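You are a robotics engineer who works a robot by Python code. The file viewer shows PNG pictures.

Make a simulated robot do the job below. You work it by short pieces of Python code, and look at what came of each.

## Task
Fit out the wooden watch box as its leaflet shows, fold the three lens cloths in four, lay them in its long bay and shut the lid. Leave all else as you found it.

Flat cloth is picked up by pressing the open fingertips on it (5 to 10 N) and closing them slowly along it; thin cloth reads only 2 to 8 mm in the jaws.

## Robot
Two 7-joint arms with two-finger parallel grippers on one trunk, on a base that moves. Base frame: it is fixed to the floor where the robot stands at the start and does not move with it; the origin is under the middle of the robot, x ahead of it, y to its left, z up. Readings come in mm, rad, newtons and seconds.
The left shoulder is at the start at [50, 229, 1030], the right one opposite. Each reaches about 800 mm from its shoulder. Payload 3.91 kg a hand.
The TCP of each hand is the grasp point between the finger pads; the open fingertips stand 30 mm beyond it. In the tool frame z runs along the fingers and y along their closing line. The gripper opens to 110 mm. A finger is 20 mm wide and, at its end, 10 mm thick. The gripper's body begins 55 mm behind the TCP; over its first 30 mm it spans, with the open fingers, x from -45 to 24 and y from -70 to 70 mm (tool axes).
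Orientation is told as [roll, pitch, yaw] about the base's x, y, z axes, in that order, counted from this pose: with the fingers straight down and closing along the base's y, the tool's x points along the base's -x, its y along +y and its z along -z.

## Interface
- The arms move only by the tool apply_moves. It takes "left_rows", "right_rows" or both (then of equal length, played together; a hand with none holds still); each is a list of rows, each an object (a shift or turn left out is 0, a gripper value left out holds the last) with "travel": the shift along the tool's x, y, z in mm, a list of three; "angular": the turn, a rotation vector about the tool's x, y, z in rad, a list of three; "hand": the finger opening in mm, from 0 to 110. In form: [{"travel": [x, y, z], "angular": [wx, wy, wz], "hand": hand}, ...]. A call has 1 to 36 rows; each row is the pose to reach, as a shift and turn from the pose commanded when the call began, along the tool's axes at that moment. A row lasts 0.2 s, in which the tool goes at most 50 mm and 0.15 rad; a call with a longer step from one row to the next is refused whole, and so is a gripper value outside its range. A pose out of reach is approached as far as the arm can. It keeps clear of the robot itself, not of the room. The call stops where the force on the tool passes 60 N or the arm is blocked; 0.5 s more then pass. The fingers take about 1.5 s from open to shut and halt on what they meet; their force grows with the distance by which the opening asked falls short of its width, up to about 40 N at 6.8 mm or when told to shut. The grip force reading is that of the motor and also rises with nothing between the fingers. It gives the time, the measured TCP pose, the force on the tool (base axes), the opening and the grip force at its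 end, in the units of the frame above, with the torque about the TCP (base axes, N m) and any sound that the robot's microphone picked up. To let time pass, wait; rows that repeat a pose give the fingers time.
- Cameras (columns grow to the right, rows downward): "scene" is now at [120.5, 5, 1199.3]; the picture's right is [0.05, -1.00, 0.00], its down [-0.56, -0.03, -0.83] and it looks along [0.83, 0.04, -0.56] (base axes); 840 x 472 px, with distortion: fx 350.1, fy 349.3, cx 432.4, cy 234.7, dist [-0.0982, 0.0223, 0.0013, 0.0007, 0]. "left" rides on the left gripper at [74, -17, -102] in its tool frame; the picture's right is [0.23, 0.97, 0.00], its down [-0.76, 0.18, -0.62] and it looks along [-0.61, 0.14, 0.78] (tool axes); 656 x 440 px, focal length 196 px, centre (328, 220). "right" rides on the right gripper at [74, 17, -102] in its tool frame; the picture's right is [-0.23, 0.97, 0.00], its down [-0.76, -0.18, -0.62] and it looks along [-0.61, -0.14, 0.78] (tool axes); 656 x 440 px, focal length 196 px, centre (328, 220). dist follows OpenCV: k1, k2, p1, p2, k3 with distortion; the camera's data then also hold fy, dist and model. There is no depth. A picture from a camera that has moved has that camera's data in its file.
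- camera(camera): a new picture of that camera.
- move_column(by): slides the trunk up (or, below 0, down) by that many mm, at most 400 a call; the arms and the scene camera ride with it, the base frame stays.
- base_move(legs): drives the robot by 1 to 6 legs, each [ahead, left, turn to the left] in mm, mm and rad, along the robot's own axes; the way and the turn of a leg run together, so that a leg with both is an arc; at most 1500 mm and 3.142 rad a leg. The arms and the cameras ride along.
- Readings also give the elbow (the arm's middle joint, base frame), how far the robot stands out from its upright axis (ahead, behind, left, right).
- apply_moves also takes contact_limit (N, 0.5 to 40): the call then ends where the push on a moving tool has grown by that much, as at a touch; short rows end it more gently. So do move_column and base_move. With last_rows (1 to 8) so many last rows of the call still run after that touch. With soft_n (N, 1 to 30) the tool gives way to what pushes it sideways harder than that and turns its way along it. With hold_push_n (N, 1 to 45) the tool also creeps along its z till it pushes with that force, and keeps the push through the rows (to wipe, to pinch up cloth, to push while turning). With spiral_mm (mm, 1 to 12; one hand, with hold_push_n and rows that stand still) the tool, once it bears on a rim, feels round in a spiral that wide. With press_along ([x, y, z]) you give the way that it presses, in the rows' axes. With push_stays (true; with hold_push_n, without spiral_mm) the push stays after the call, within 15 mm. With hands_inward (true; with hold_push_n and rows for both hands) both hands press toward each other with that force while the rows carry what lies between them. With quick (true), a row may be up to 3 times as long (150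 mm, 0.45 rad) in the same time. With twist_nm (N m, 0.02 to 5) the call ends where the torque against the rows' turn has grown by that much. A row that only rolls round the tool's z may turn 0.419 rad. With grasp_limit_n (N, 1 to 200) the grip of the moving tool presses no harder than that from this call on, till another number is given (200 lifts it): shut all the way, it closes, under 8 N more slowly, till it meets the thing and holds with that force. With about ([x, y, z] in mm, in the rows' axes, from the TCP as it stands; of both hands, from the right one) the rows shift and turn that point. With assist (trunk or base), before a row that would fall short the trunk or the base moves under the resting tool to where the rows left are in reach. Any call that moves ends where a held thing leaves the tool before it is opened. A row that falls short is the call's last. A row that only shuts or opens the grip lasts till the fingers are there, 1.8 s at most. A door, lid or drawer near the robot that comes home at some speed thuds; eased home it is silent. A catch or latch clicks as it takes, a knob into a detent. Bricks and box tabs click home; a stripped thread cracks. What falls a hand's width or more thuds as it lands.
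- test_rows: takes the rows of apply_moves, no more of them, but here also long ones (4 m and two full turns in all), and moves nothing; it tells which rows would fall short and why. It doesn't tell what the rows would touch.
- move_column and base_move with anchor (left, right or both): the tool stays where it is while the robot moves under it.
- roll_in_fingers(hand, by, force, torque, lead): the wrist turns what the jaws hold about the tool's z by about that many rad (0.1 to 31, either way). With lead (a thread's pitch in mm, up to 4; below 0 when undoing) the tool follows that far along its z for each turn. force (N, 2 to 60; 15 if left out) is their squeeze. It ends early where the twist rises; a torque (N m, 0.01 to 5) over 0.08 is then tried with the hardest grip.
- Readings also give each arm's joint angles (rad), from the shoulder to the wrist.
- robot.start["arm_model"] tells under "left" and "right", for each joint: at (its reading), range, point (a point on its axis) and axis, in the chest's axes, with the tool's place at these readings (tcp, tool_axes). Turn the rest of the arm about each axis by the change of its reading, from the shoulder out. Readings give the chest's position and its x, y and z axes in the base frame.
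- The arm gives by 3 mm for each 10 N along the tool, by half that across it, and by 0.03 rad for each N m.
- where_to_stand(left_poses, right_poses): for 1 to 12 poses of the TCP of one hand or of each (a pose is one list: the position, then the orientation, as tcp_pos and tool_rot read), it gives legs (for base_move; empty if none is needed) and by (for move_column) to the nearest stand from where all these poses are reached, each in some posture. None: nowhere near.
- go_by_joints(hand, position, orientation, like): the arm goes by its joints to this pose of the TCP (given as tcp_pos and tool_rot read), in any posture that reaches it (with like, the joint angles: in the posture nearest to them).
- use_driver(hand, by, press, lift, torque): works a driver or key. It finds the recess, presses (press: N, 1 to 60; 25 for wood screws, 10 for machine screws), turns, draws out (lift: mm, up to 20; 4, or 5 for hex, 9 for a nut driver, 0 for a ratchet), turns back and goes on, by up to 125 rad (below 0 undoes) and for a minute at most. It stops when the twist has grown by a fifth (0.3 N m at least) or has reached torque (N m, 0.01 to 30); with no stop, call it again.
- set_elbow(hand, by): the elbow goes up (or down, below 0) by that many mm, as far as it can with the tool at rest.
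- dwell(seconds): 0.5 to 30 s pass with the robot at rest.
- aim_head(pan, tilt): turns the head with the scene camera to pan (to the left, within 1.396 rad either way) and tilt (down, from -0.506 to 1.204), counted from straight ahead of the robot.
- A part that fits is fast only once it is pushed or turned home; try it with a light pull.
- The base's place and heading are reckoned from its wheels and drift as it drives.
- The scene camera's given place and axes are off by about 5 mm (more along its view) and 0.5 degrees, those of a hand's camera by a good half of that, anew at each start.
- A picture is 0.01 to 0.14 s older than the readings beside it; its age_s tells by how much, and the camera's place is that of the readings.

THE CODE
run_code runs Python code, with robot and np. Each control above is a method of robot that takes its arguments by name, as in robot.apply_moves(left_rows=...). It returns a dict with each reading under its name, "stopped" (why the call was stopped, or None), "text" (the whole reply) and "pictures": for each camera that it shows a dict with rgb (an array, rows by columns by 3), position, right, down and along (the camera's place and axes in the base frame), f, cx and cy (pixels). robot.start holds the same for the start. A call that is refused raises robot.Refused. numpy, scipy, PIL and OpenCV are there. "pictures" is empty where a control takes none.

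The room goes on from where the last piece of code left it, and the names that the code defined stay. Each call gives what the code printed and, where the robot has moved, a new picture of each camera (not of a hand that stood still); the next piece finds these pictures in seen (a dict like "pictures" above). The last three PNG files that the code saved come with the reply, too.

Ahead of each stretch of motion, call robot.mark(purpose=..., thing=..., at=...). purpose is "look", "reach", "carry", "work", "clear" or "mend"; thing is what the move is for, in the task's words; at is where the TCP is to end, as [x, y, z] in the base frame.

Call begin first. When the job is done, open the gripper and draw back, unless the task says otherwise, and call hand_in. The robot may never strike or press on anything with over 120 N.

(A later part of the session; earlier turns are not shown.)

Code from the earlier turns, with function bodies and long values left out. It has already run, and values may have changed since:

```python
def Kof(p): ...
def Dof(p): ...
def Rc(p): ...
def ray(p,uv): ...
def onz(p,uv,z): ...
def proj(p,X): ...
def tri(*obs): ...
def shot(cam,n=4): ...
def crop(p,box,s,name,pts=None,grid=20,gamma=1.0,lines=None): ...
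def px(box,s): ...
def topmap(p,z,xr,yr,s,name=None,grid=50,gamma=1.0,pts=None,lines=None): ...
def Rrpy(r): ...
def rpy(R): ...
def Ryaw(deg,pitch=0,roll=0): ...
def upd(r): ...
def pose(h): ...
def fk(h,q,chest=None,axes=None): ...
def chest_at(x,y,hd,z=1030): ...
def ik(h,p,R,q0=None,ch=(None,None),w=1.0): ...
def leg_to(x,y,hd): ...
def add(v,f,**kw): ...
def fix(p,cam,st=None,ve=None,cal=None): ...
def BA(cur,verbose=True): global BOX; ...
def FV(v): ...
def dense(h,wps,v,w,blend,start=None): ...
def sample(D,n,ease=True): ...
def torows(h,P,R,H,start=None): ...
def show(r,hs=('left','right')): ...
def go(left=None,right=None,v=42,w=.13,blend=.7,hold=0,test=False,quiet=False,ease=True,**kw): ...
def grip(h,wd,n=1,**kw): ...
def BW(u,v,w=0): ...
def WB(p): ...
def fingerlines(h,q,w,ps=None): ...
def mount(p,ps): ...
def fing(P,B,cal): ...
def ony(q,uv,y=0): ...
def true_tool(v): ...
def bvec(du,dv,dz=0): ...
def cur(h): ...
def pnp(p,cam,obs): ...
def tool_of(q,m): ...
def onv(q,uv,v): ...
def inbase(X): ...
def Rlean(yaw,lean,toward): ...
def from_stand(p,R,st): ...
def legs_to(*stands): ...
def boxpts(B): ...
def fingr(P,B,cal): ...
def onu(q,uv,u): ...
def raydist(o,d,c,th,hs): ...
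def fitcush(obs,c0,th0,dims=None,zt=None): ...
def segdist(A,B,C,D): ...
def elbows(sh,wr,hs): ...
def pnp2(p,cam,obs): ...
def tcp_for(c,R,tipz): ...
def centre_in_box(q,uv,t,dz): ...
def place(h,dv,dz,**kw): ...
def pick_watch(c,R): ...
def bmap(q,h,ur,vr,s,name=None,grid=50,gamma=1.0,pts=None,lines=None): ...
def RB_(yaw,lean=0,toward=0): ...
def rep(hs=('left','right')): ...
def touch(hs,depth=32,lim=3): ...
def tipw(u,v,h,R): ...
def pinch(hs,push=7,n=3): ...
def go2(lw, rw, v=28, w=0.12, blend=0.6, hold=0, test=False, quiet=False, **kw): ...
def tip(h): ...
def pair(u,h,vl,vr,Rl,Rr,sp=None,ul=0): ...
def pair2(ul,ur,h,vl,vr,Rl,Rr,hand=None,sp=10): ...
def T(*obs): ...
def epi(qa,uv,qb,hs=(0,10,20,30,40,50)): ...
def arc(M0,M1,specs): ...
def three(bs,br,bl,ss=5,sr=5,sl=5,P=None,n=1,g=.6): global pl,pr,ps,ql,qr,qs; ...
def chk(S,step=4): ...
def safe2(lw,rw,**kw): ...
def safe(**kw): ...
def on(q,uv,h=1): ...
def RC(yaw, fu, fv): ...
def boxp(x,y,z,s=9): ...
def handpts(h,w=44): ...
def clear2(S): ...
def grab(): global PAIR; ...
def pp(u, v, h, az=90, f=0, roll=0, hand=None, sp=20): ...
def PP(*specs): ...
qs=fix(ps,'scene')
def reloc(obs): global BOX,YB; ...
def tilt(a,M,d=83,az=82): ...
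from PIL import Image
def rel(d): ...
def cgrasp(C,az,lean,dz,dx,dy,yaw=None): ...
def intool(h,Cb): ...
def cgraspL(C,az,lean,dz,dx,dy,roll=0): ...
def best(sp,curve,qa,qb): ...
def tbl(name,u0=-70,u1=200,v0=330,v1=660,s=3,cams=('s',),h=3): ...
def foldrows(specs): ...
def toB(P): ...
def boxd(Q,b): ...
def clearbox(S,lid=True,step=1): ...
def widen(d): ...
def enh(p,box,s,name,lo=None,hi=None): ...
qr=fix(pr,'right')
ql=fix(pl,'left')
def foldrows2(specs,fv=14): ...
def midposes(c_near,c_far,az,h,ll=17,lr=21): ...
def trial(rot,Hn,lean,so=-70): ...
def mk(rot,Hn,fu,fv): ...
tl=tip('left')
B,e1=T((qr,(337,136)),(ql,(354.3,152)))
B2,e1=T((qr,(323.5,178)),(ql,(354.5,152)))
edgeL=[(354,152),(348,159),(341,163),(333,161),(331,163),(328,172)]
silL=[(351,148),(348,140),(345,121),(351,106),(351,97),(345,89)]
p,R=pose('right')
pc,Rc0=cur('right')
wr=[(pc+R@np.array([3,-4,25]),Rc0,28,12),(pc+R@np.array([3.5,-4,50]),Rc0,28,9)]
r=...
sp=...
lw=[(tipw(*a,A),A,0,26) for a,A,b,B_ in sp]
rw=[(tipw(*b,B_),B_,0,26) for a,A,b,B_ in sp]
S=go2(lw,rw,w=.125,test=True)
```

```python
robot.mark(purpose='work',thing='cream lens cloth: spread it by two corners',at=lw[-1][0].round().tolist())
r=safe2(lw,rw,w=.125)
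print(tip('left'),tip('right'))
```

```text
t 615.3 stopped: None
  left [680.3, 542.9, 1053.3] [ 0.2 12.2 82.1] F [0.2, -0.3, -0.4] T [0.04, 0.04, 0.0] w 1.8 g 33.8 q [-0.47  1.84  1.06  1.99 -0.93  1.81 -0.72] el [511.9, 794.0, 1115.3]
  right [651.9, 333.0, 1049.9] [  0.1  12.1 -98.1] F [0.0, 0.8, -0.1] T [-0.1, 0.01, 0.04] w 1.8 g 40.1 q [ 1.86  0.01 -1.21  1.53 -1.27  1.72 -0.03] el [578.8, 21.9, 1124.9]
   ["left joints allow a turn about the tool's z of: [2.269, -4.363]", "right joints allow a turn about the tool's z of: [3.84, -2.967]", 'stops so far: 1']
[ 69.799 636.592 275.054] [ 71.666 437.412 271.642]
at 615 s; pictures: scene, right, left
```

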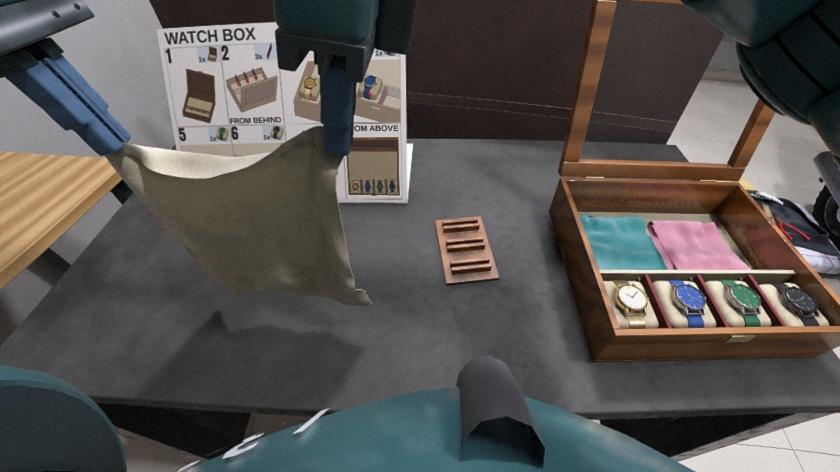

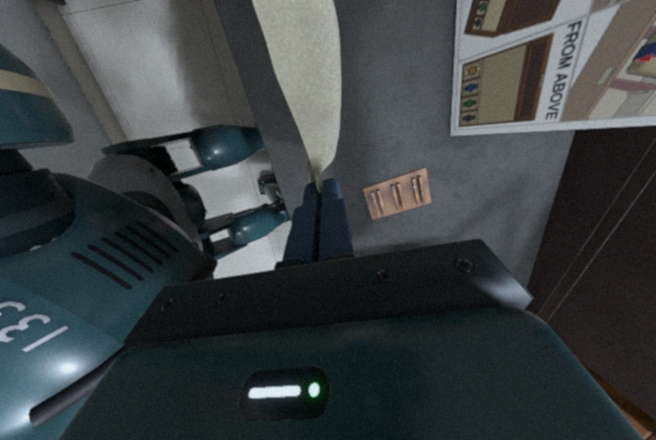

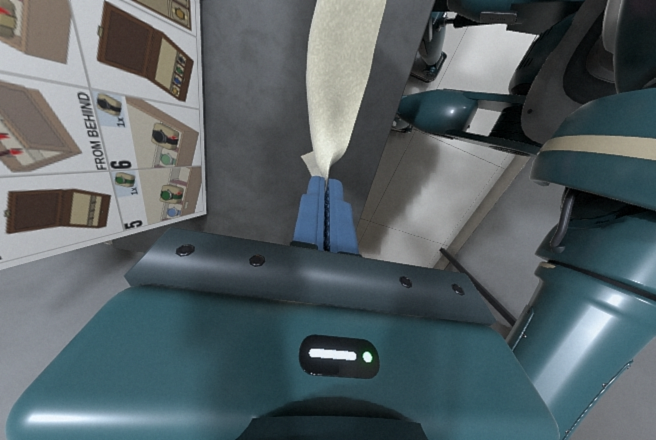

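```python
three((60,40,460,400),(150,0,500,260),(150,0,500,260),2.5,3,3,n=1,g=.8)
```

```text
at 616 s; pictures: s.png, r.png, l.png
```

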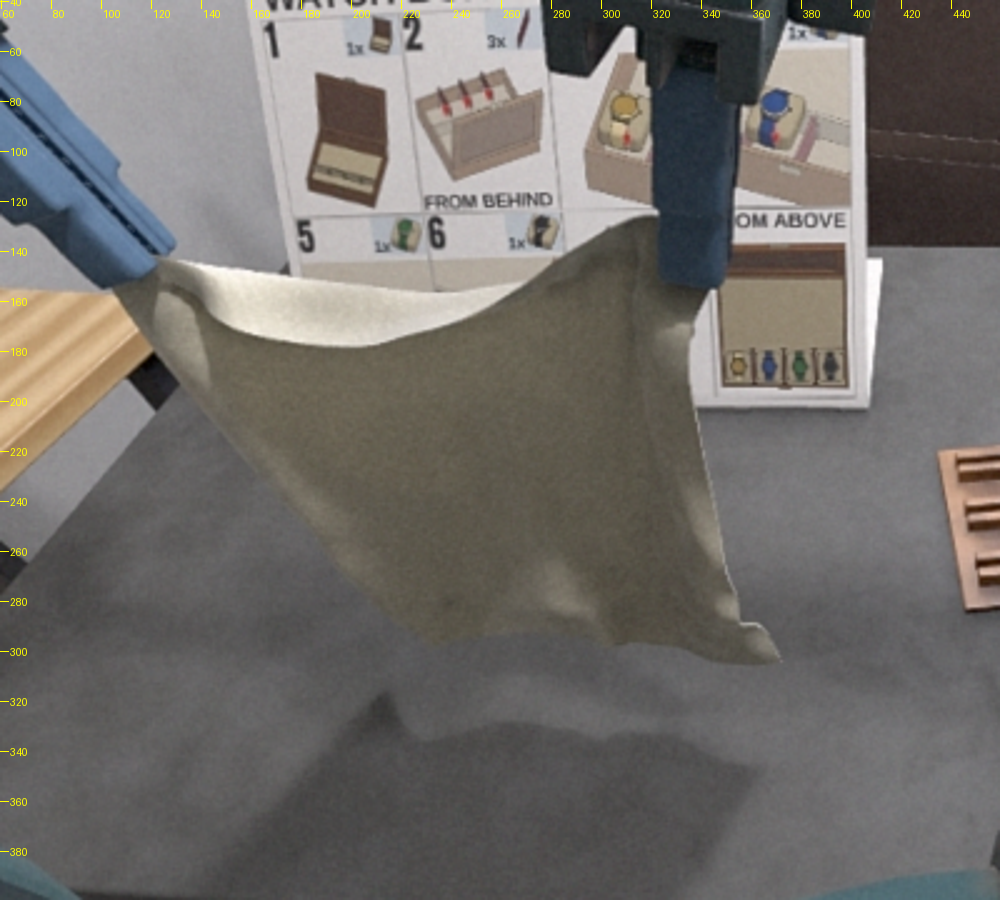

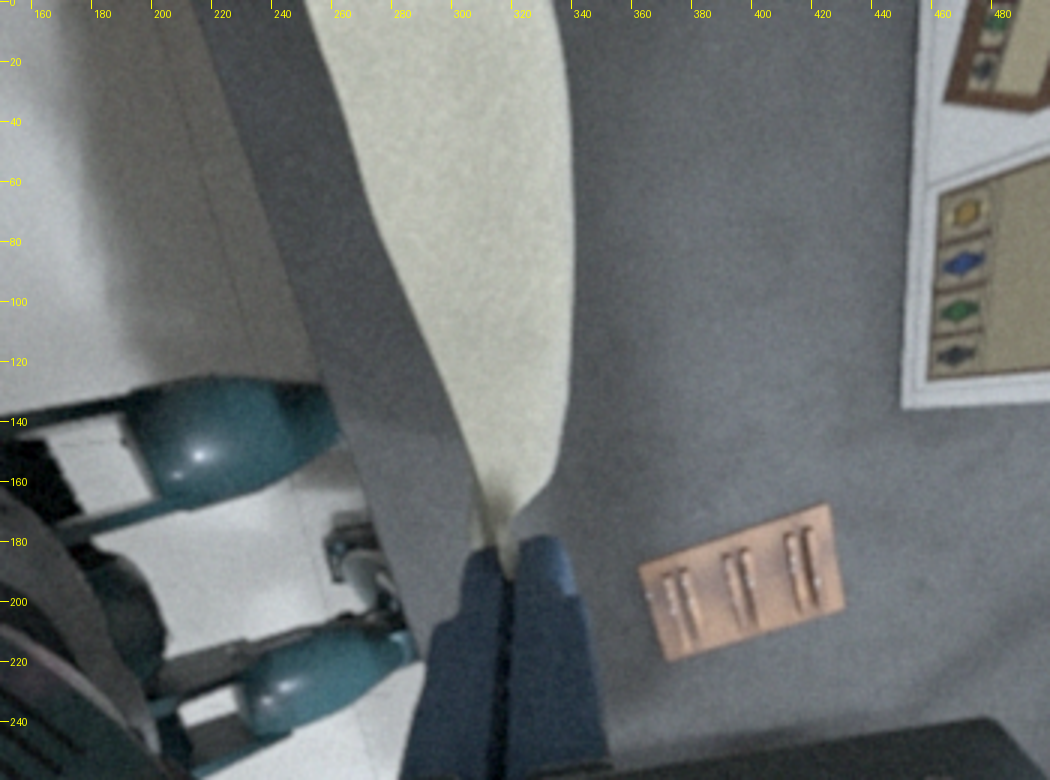

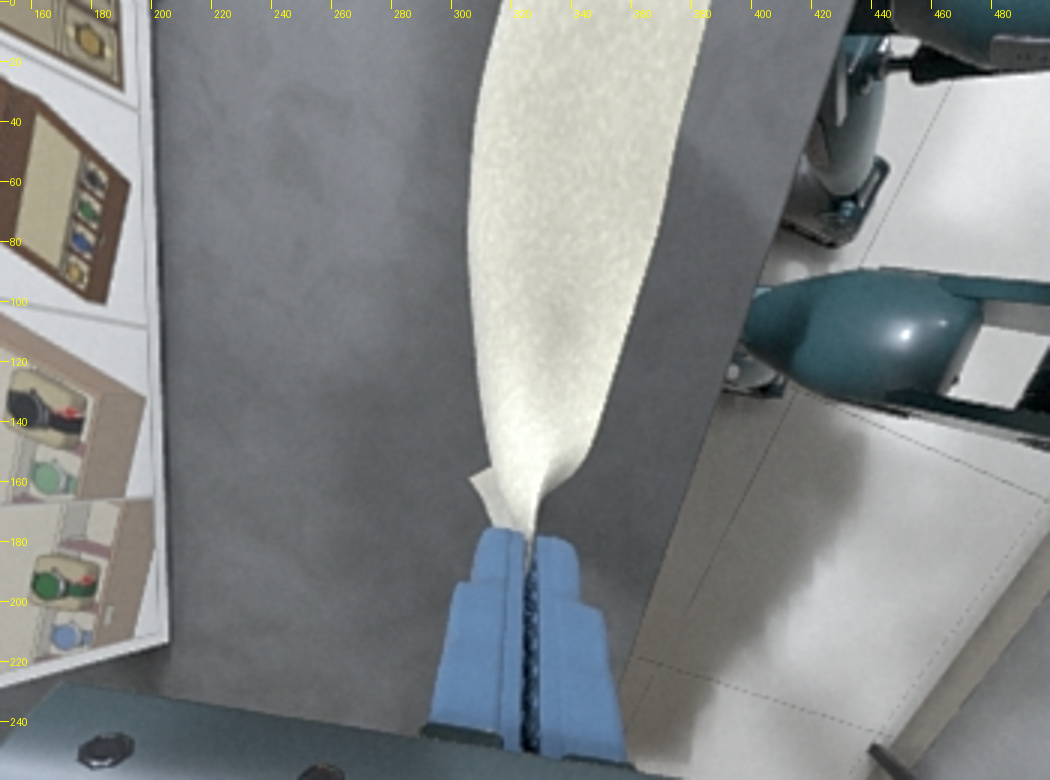

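```python
eS=[(122,152),(135,158),(142,167),(160,175),(190,178),(215,176),(240,168),(265,155),(290,139),(310,127),(322,125)]
eL=[(327,178),(330,164),(344,153),(350,138),(360,108),(372,64),(385,5)]
eR=[(314,182),(306,155),(292,116),(274,72),(262,32),(251,2)]
P=[]
for s in eL:
    X=best(s,eS,ql,qs);print('L',s,X);P.append(X[0])
for s in eR[::-1]:
    X=best(s,eS,qr,qs);print('R',s,X);P.append(X[0])
print(T((qs,(371,303)),(qr,(307,168))))
print([on(ql,(306,159),h) for h in(50,60,70)],[proj(qs,BW(*on(ql,(306,159),h))).round() for h in(50,60,70)])
print([on(qs,(371,303),h) for h in(50,60,70)],[on(qs,(233,296),h) for h in(50,60,70)],[on(qs,(290,294),h) for h in(50,60,70)])
```

```text
L (327, 178) (array([ 67.8, 629.6, 265.3]), np.float64(0.2), array([130.2, 155.8]))
L (330, 164) (array([ 66.5, 620.9, 251.2]), np.float64(0.1), array([147. , 169.2]))
L (344, 153) (array([ 57.8, 609.3, 256.7]), np.float64(0.3), array([149.3, 170.2]))
L (350, 138) (array([ 55.9, 597. , 251.7]), np.float64(0.6), array([164.9, 175.5]))
L (360, 108) (array([ 53.4, 576. , 251.7]), np.float64(0.6), array([183.9, 177.4]))
L (372, 64) (array([ 53.5, 548.4, 252.4]), np.float64(0.3), array([213.4, 176.1]))
L (385, 5) (array([ 56.4, 521.2, 259.1]), np.float64(0.1), array([241.9, 167. ]))
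R (251, 2) (array([ 52.8, 553.5, 252.2]), np.float64(0.6), array([207.1, 176.6]))
R (262, 32) (array([ 55.2, 537.5, 254.6]), np.float64(0.5), array([226.1, 172.5]))
R (274, 72) (array([ 57.2, 515.4, 261.8]), np.float64(0.5), array([248.2, 163.7]))
R (292, 116) (array([ 63.1, 489. , 273.1]), np.float64(0.5), array([276.7, 147.5]))
R (306, 155) (array([ 67.4, 465.8, 284.6]), np.float64(0.5), array([302.2, 131.7]))
R (314, 182) (array([ 68.6, 449.8, 289.4]), np.float64(0.1), array([320.5, 125.3]))
(array([ 28.1, 428.4,  94.9]), array([2.1, 2.1]))
[array([ 90.3, 656.4,  50. ]), array([ 90.2, 654.7,  60. ]), array([ 90. , 652.9,  70. ])] [array([[219., 276.]]), array([[216., 272.]]), array([[214., 268.]])]
[array([ 53.7, 439.8,  50. ]), array([ 47.8, 437.7,  60. ]), array([ 41.8, 435.5,  70. ])] [array([ 59.4, 623.1,  50. ]), array([ 53.4, 616.2,  60. ]), array([ 47.3, 609.2,  70. ])] [array([ 64.6, 547. ,  50. ]), array([ 58.4, 542.1,  60. ]), array([ 52.2, 537.1,  70. ])]
at 616 s; pictures: none, as the robot has not moved
```

```python
Rl2=RC(90,0,12);Rr2=RB_(270,12,270)
lw=[(tipw(70,642,272,Rl2),Rl2,0,5)];rw=[(tipw(68.5,429,266,Rr2),Rr2,0,5)]
r=safe2(lw,rw)
print(tip('left'),tip('right'))
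```

```text
t 616.9 stopped: None
  left [681.3, 548.9, 1050.4] [ 0.2 12.2 82.1] F [-0.1, -0.6, -0.3] T [0.07, 0.0, 0.02] w 1.8 g 33.5 q [-0.47  1.82  1.05  1.99 -0.94  1.82 -0.73] el [509.9, 796.2, 1111.0]
  right [649.5, 326.6, 1040.7] [  0.   12.1 -98.1] F [0.4, 1.1, -0.2] T [-0.13, 0.06, 0.07] w 1.8 g 39.6 q [ 1.84  0.04 -1.22  1.57 -1.28  1.71 -0.02] el [578.8, 14.1, 1119.2]
   ["left joints allow a turn about the tool's z of: [2.269, -4.363]", "right joints allow a turn about the tool's z of: [3.84, -2.967]", 'stops so far: 1']
[ 69.936 642.673 272.154] [ 70.141 430.736 262.441]
at 617 s; pictures: scene, right, left
```

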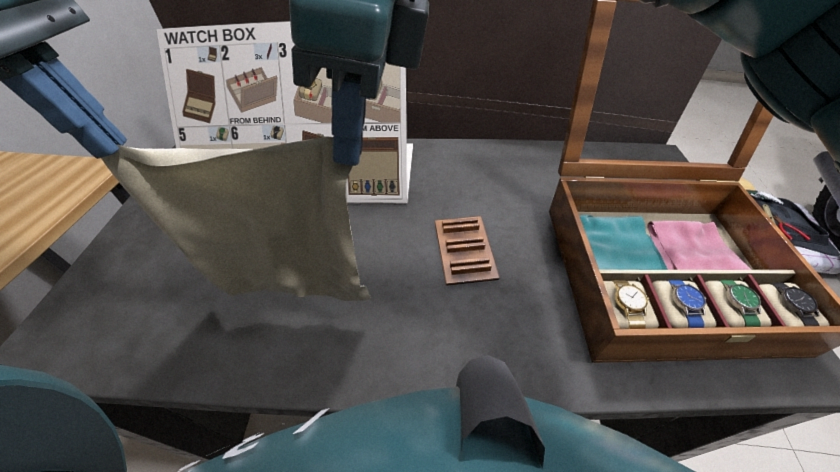

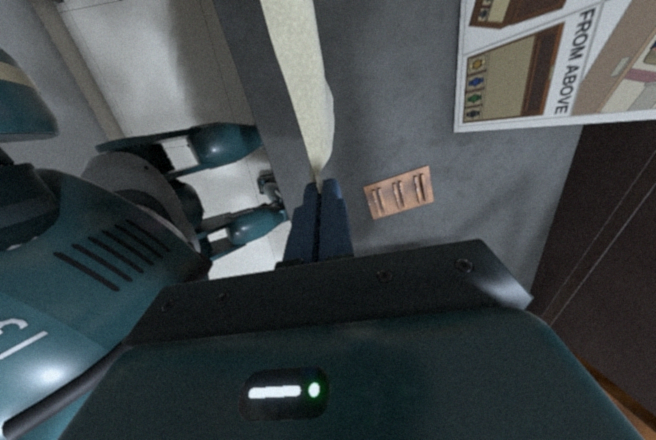

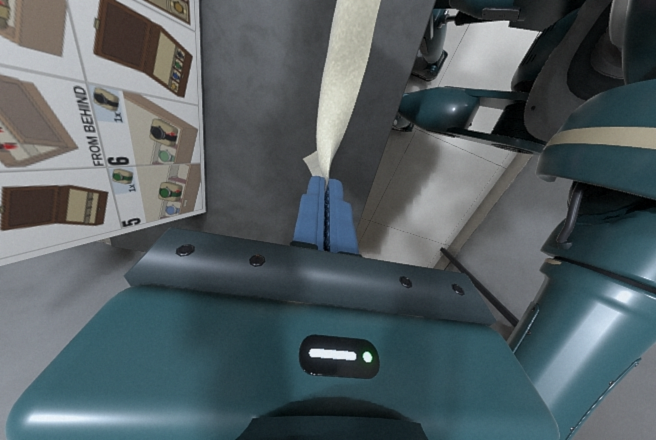

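```python
three((60,60,460,400),(200,0,450,230),(200,0,450,230),2.5,3.4,3.4,n=1,g=.8)
```

```text
at 618 s; pictures: s.png, r.png, l.png
```

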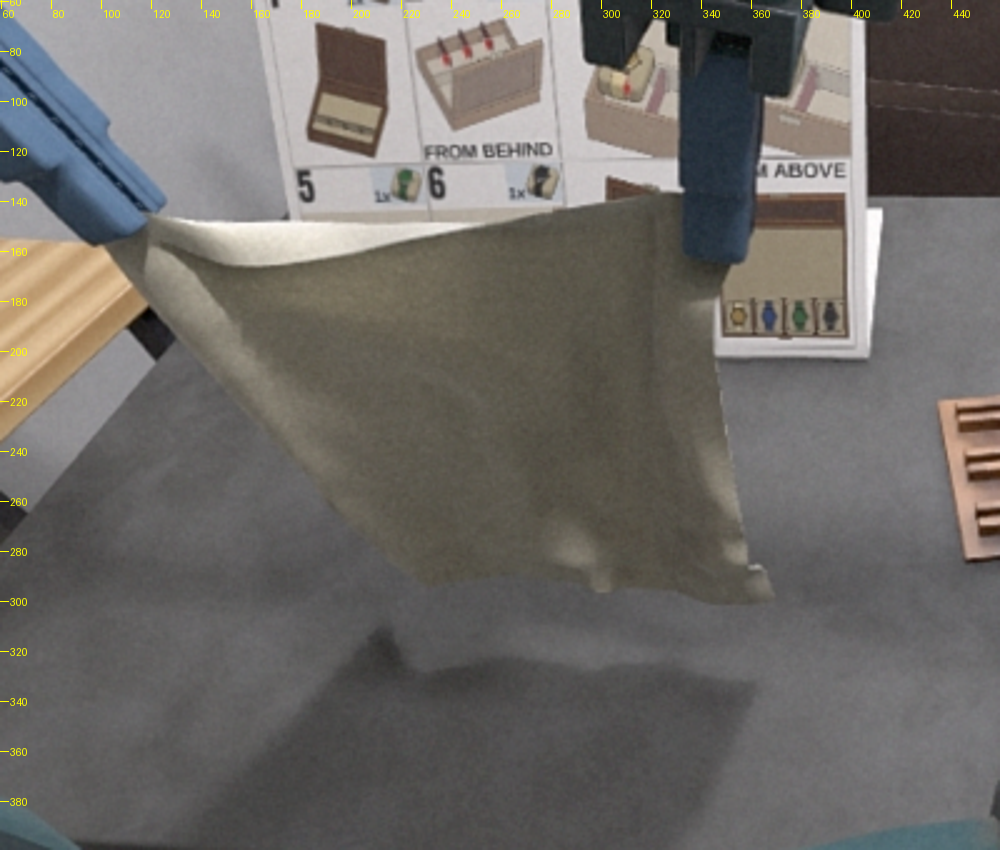

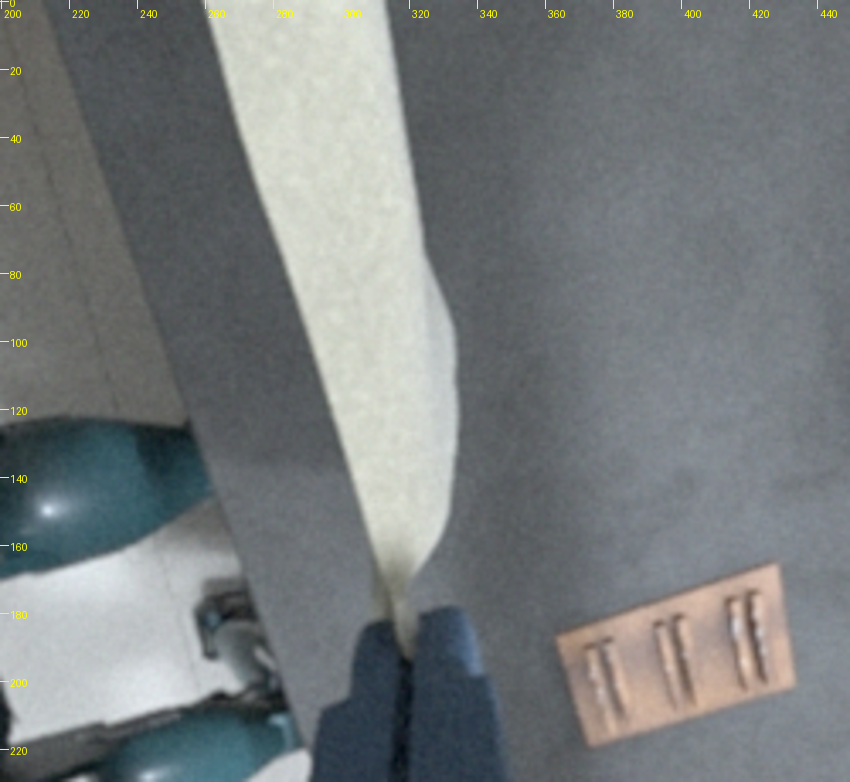

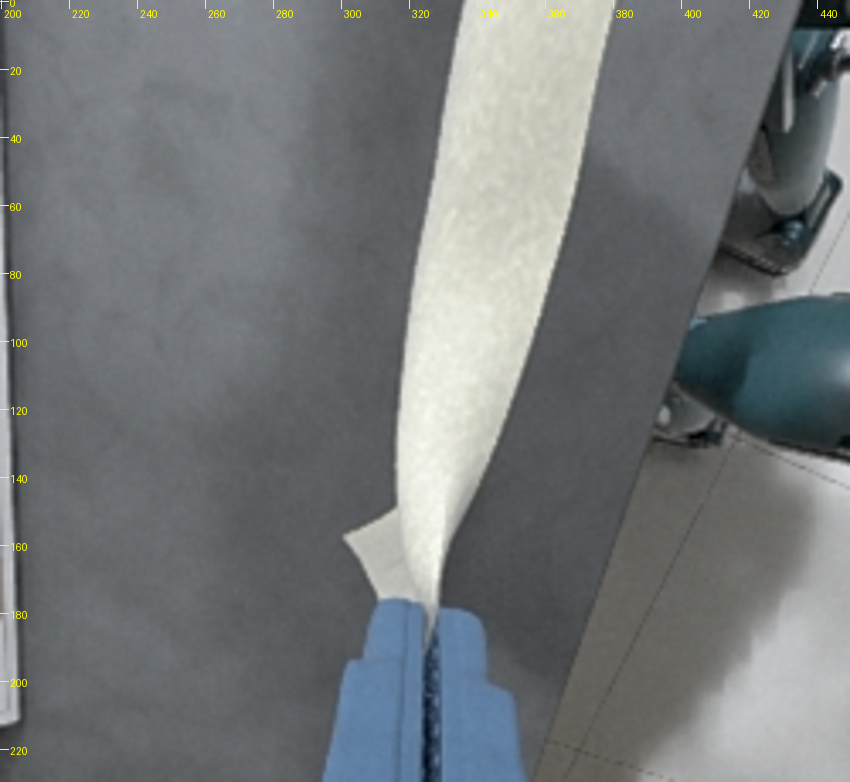

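```python
def rowsC(specs,fvl=18,fvr=-20):
    lw=[];rw=[]
    for s in specs:
        ul,ur,hl,hr,f,vl_,vr_,sp=s[:8];yl,yr=s[8:10] if len(s)>8 else (90,270);hd=s[10] if len(s)>10 else 0
        A_=RC(yl,f,fvl);B_=RC(yr,f,fvr)
        lw.append((tipw(ul,vl_,hl,A_),A_,hd,sp));rw.append((tipw(ur,vr_,hr,B_),B_,hd,sp))
    return lw,rw
u0=140;vl,vr=629,413.5
H0=[(u0+2,u0+1,262,258,0,vl,vr,11,90,274)]
H1=[(u0+4,u0+3,240,236,0,vl,vr,8,90,274),(u0-2,u0-3,219,215,0,vl,vr,8,90,274),(u0-41,u0-42,195,191,-2,vl,vr,12,90,273),(u0-137,u0-138,106,103,-2,vl,vr,16,90,270)]
uf=u0-120
H2=[(uf+14,uf+13,95,93,5,vl,vr,12),(uf+53,uf+52,70,68,12,vl,vr,12),(uf+84,uf+82,37,36,19,vl,vr,10),(uf+102,uf+98,13,13,22,vl,vr,7)]
lw,rw=rowsC(H0+H1+H2)
S=go2(lw,rw,test=True);print(min(clear2(S)));chk(S,6)
```

```text
43 rows; every row is in reach
68
left 0 [ 76. 641. 271.] [-0.48  1.83  1.05  1.98 -0.95  1.8  -0.74] 0.0 [-132.  868.  364.]
left 6 [136. 630. 262.] [-0.62  1.95  1.03  1.79 -0.94  1.66 -0.88] 0.0 [-104.  853.  382.]
left 12 [137. 629. 220.] [-0.67  1.89  0.99  1.87 -1.    1.57 -0.89] 0.0 [-108.  860.  364.]
left 18 [ 76. 629. 174.] [-0.65  1.64  0.99  2.17 -1.13  1.57 -0.78] 0.0 [-153.  884.  305.]
left 24 [ 10. 629. 111.] [-0.73  1.33  0.99  2.44 -1.3   1.61 -0.75] 0.0 [-214.  886.  233.]
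left 30 [ 57. 629.  80.] [-0.89  1.65  0.88  2.15 -1.19  1.44 -0.87] 0.0 [-144.  882.  298.]
left 36 [100. 629.  41.] [-1.11  1.92  0.87  1.85 -1.04  1.37 -1.03] 0.0 [-74. 855. 324.]
left 42 [122. 629.  13.] [-1.13  2.09  0.73  1.68 -0.89  1.3  -1.17] 0.0 [-33. 827. 339.]
left -1 [122. 629.  13.] [-1.13  2.09  0.73  1.68 -0.89  1.3  -1.17] 0.0 [-33. 827. 339.]
right 0 [ 74. 428. 265.] [ 1.83  0.05 -1.21  1.57 -1.28  1.71 -0.04] 0.0 [ 45. 102. 370.]
right 6 [135. 415. 258.] [ 1.75  0.11 -1.2   1.46 -1.34  1.64 -0.29] 0.0 [ 49.  80. 346.]
right 12 [136. 414. 216.] [ 1.67  0.15 -1.25  1.55 -1.4   1.57 -0.29] 0.0 [ 51.  68. 320.]
right 18 [ 75. 414. 170.] [ 1.6   0.22 -1.3   1.86 -1.49  1.48 -0.04] 0.0 [ 49.  49. 298.]
right 24 [  9. 414. 108.] [ 1.5   0.23 -1.4   2.12 -1.66  1.4   0.22] 0.0 [ 48.  46. 264.]
right 30 [ 56. 414.  78.] [ 1.39  0.23 -1.39  1.83 -1.51  1.41 -0.09] 0.0 [ 44.  46. 232.]
right 36 [ 98. 414.  40.] [ 1.31  0.16 -1.39  1.51 -1.42  1.46 -0.35] 0.0 [ 44.  66. 207.]
right 42 [118. 414.  13.] [ 1.27  0.11 -1.4   1.32 -1.39  1.49 -0.49] 0.0 [ 43.  83. 194.]
right -1 [118. 414.  13.] [ 1.27  0.11 -1.4   1.32 -1.39  1.49 -0.49] 0.0 [ 43.  83. 194.]
sep [213, 214, 214, 214, 215, 215, 215, 216, 216, 216, 216, 216, 216, 216, 216, 216, 216, 216, 216, 216, 216, 216, 216, 216, 216, 216, 215, 216, 216, 215, 215, 216, 216, 215, 215, 215, 216, 216, 216, 216, 216, 216, 216]
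at 618 s; pictures: scene
```

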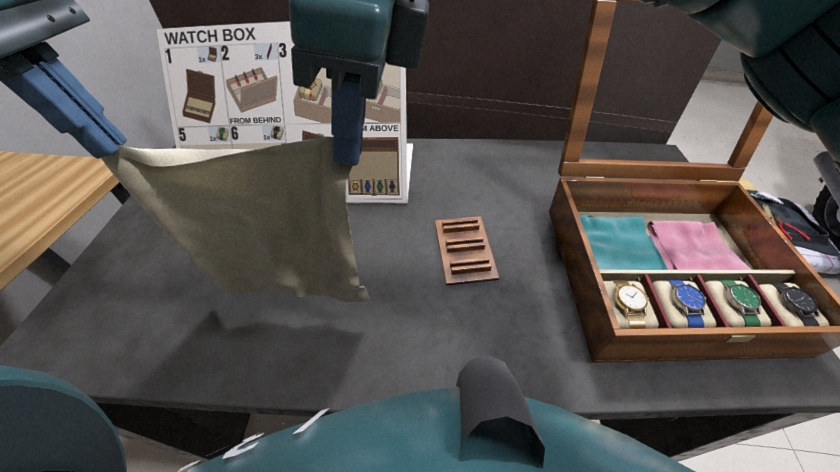

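```python
lw,rw=rowsC(H0)
robot.mark(purpose='work',thing='cream lens cloth: lay its lower half on the table',at=rowsC(H1)[0][-1][0].round().tolist())
r=safe2(lw,rw)
print(tip('left'),tip('right'))
```

```text
t 620.0 stopped: None
  left [751.6, 528.2, 1039.7] [ 0.3 17.7 82.1] F [0.3, -0.5, -0.8] T [-0.02, 0.05, 0.0] w 1.8 g 33.4 q [-0.65  1.96  1.04  1.76 -0.94  1.66 -0.89] el [542.9, 772.9, 1132.1]
  right [718.6, 296.8, 1031.6] [  1.5  19.7 -93.7] F [0.2, 1.2, -0.3] T [-0.1, 0.02, 0.05] w 1.8 g 40.2 q [ 1.74  0.11 -1.21  1.44 -1.35  1.64 -0.32] el [580.1, -11.1, 1092.0]
   ["left joints allow a turn about the tool's z of: [2.094, -4.363]", "right joints allow a turn about the tool's z of: [4.189, -2.618]", 'stops so far: 1']
[142.448 629.396 262.197] [142.769 414.922 254.443]
at 620 s; pictures: scene, right, left
```

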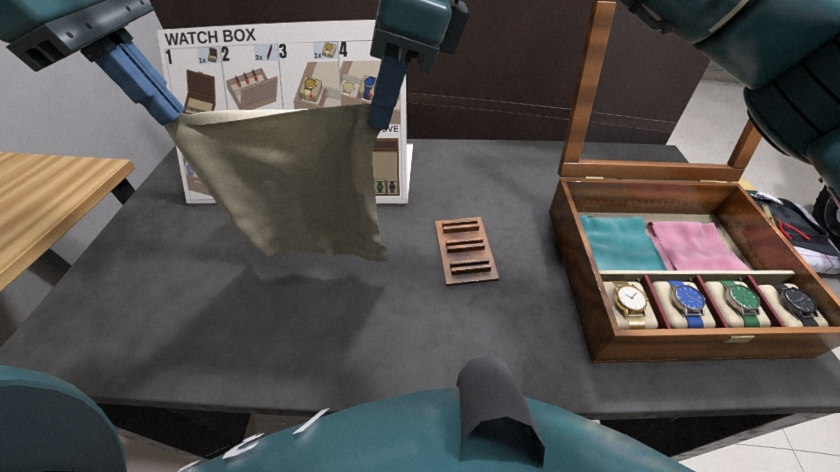

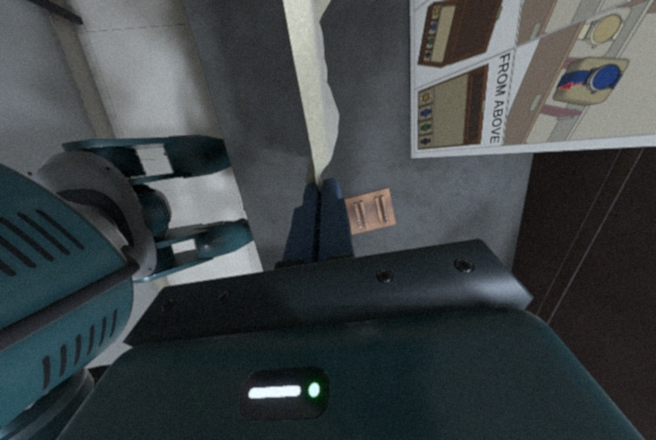

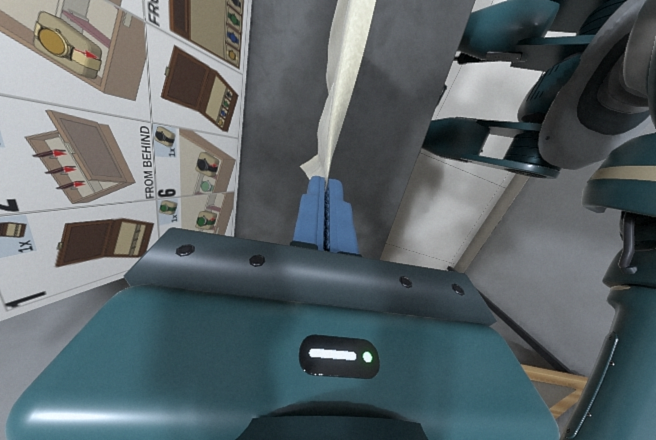

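```python
three((120,60,420,330),(200,0,450,230),(200,0,450,230),3.3,3,3,n=1,g=.8)
```

```text
at 622 s; pictures: s.png, r.png, l.png
```

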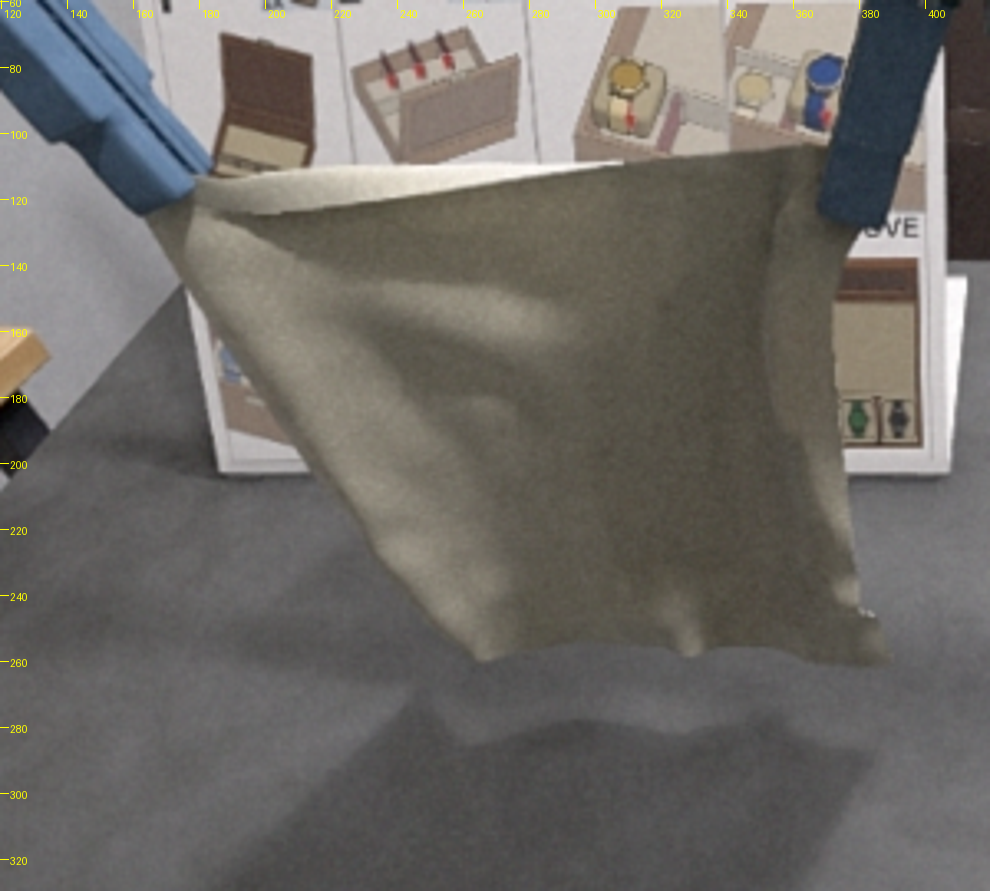

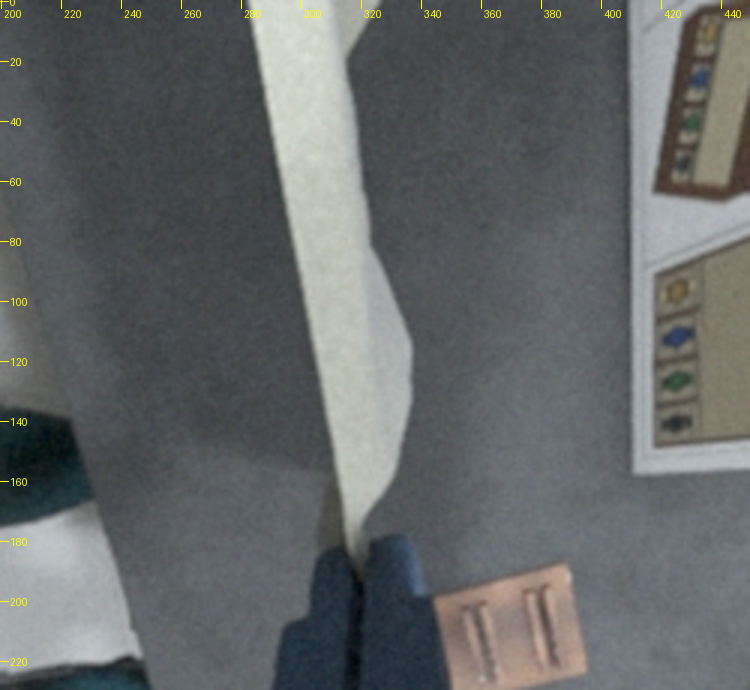

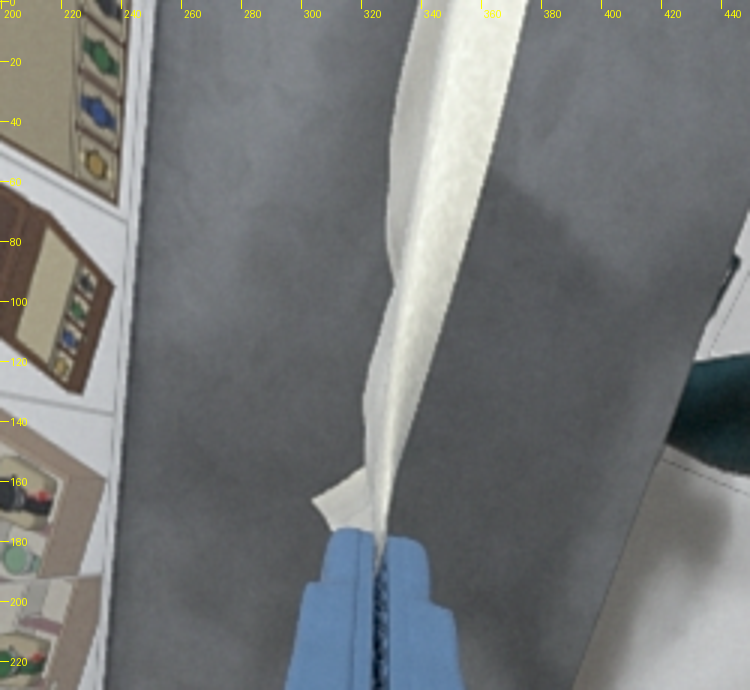

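```python
print(T((qs,(389,259)),(qr,(306,178))),T((qs,(389,259)),(qr,(308,168))))
for p_ in[(265,260),(295,255),(329,258),(350,256),(368,260),(389,259)]: print(p_,[on(qs,p_,h) for h in(25,35)])
print([on(ql,(304,166),h) for h in(25,35)],[np.linalg.norm(on(ql,(304,166),h)-tip('left')) for h in(25,35)])
for p_ in[(337,120),(330,160),(323,80),(306,178)]: print(p_,[on(qr,p_,h) for h in(30,)])
for p_ in[(329,60),(321,135),(331,95)]: print(p_,[on(ql,p_,h) for h in(30,)])
```

```text
(array([ 99. , 414.3,  84.7]), array([3.9, 3.9])) (array([105. , 422.2,  74.7]), array([2.5, 2.5]))
(265, 260) [array([139.4, 615.6,  25. ]), array([131.8, 609.3,  35. ])]
(295, 255) [array([149.7, 571.6,  25. ]), array([141.8, 566.4,  35. ])]
(329, 258) [array([144.8, 518. ,  25. ]), array([137. , 514.1,  35. ])]
(350, 256) [array([149., 487.,  25.]), array([141.1, 483.9,  35. ])]
(368, 260) [array([141.8, 459. ,  25. ]), array([134.1, 456.5,  35. ])]
(389, 259) [array([144.1, 428.1,  25. ]), array([136.3, 426.4,  35. ])]
[array([164.1, 641.5,  25. ]), array([163.9, 640.4,  35. ])] [np.float64(238.49087349095393), np.float64(228.47299560563738)]
(337, 120) [array([160.4, 492.5,  30. ])]
(330, 160) [array([139.2, 430.4,  30. ])]
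(323, 80) [array([146.1, 553. ,  30. ])]
(306, 178) [array([ 90.3, 405.3,  30. ])]
(329, 60) [array([154.3, 471.8,  30. ])]
(321, 135) [array([144. , 581.7,  30. ])]
(331, 95) [array([140.4, 517.6,  30. ])]
at 622 s; pictures: none, as the robot has not moved
```

```python
H1=[(u0+3,u0+2,235,232,0,vl,vr,8,90,274),(u0-10,u0-11,218,215,0,vl,vr,8,90,274),(u0-45,u0-46,192,189,-1,vl,vr,12,90,273),(u0-136,u0-137,106,103,0,vl,vr,16,90,270)]
lw,rw=rowsC(H1)
r=safe2(lw,rw)
print(tip('left'),tip('right'))
three((120,180,460,400),(150,0,520,260),(150,0,500,260),3,2.8,3,n=1,g=.9)
```

```text
t 625.9 stopped: None
  left [614.0, 547.5, 883.9] [ 0.  17.9 82.2] F [-0.1, -0.6, -0.5] T [0.03, 0.0, 0.02] w 1.8 g 33.8 q [-0.71  1.33  0.95  2.44 -1.3   1.63 -0.74] el [433.1, 822.9, 979.1]
  right [581.6, 316.0, 876.7] [  0.   19.8 -97.8] F [0.2, 1.2, -0.1] T [-0.1, 0.01, 0.06] w 1.8 g 40.3 q [ 1.49  0.23 -1.42  2.1  -1.64  1.38  0.21] el [574.0, -45.2, 1010.3]
   ["left joints allow a turn about the tool's z of: [2.269, -3.665]", "right joints allow a turn about the tool's z of: [2.793, -3.142]", 'stops so far: 1']
[  3.671 628.854 106.424] [  4.38  414.482  99.554]
at 626 s; pictures: scene, right, left, s.png, r.png, l.png
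```

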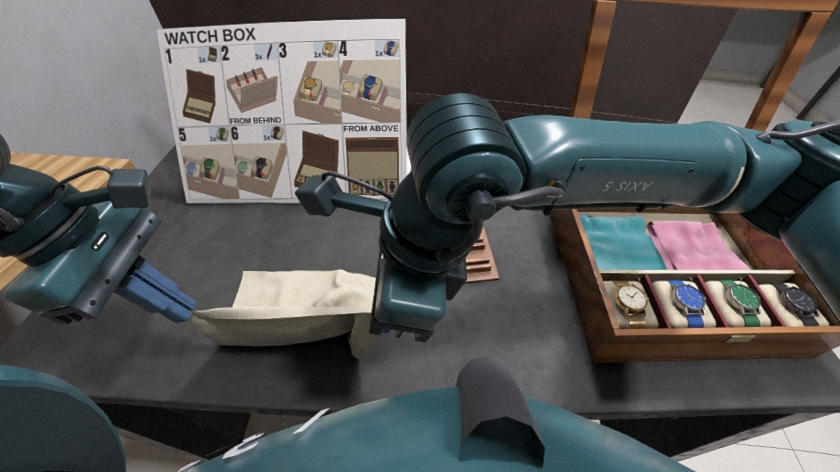

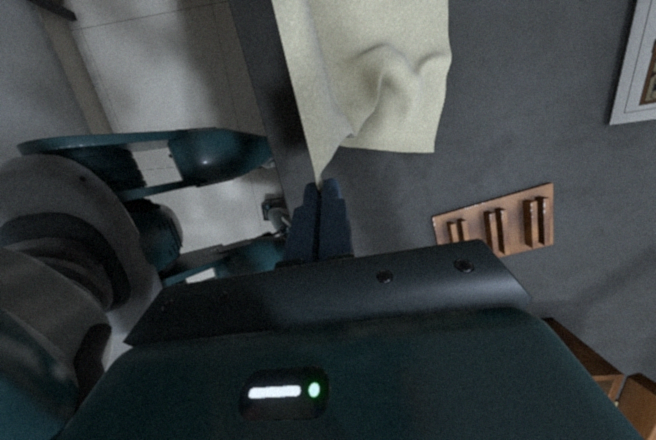

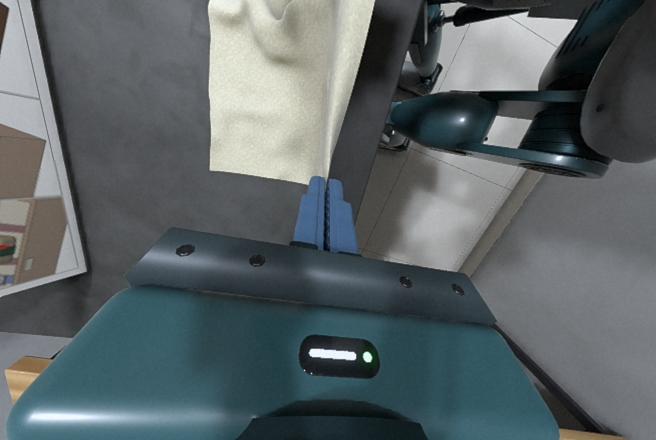

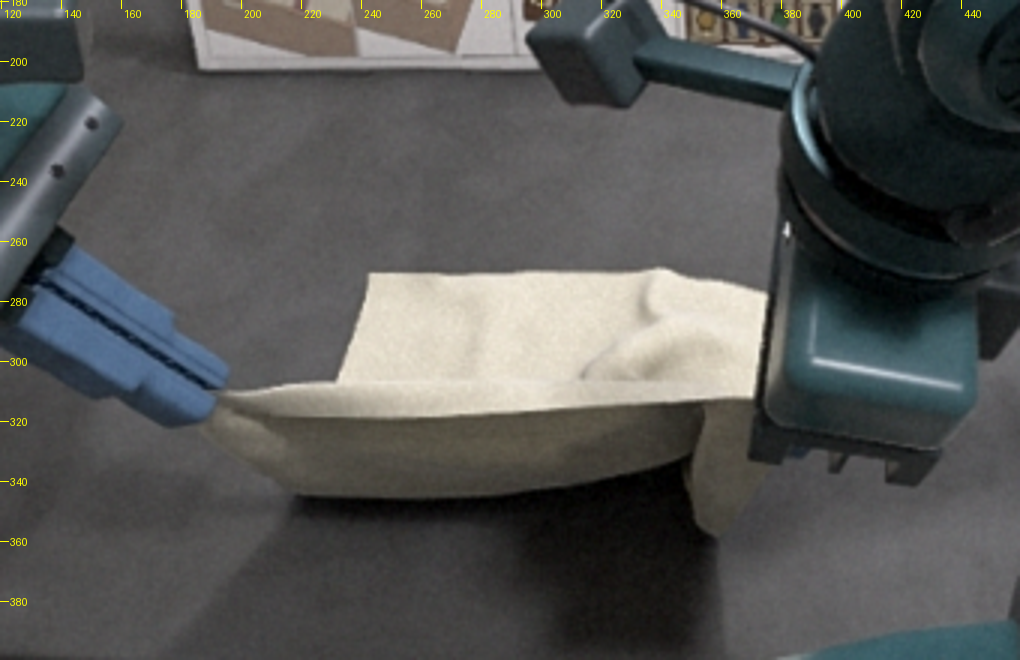

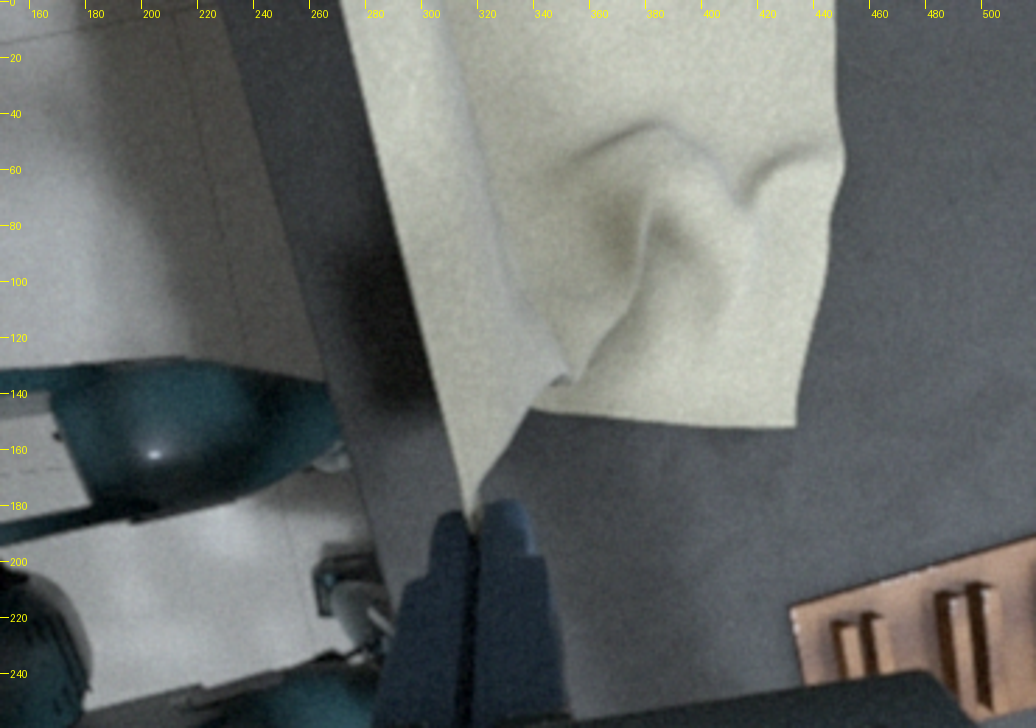

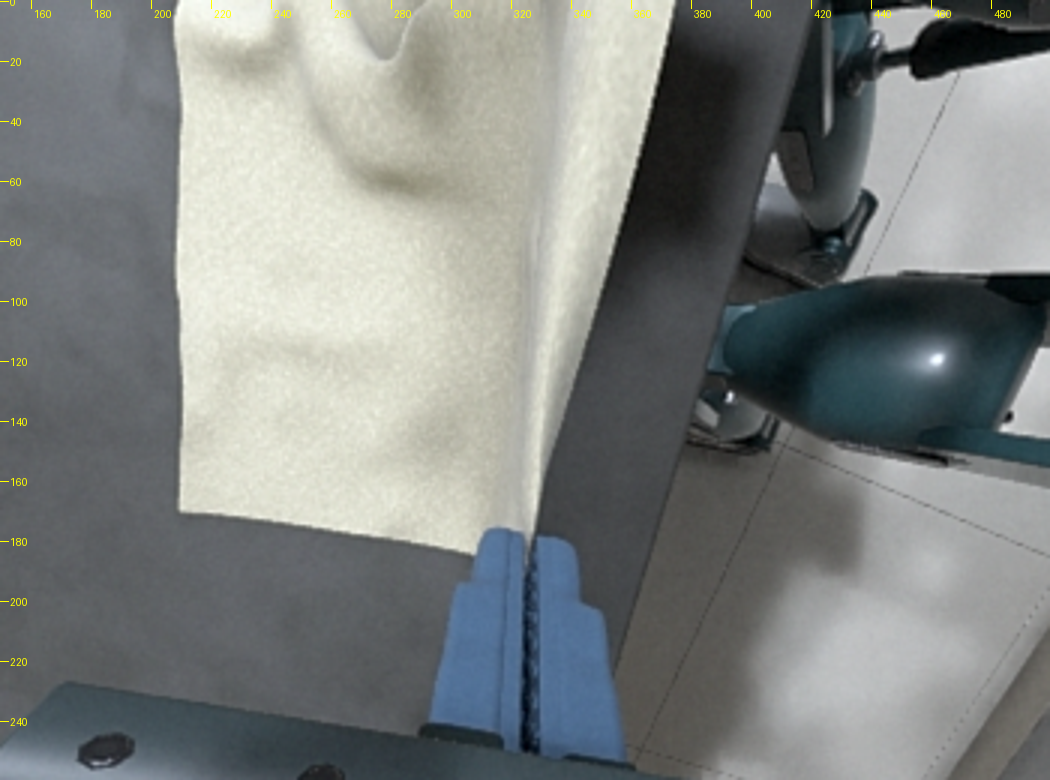

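```python
three((290,250,400,370),(300,20,470,190),None,8,6,3,n=4,g=1.3)
tbl('t.png',-30,180,380,680,3,('r','l'),h=1)
print('BL',on(ql,(209,170)),on(qs,(242.5,270.5)),'BR',on(qr,(434,152)),'side',on(qr,(400,151)),on(qr,(340,146)),on(ql,(305,184)))
print(T((qs,(345,287)),(qr,(382,68))),T((qs,(340,269)),(qr,(451,57))))
```

```text
BL [135.1 655.7   1. ] [135.8 659.8   1. ] BR [121.9 417.1   1. ] side [ 85.5 426.    1. ] [ 20.  445.7   1. ] [ 18.2 648.2   1. ]
(array([ 57.6, 476.3,  81.9]), array([8.9, 8.9])) (array([139.5, 503. ,   4.3]), array([1.3, 1.3]))
at 626 s; pictures: s.png, r.png, t.png
```

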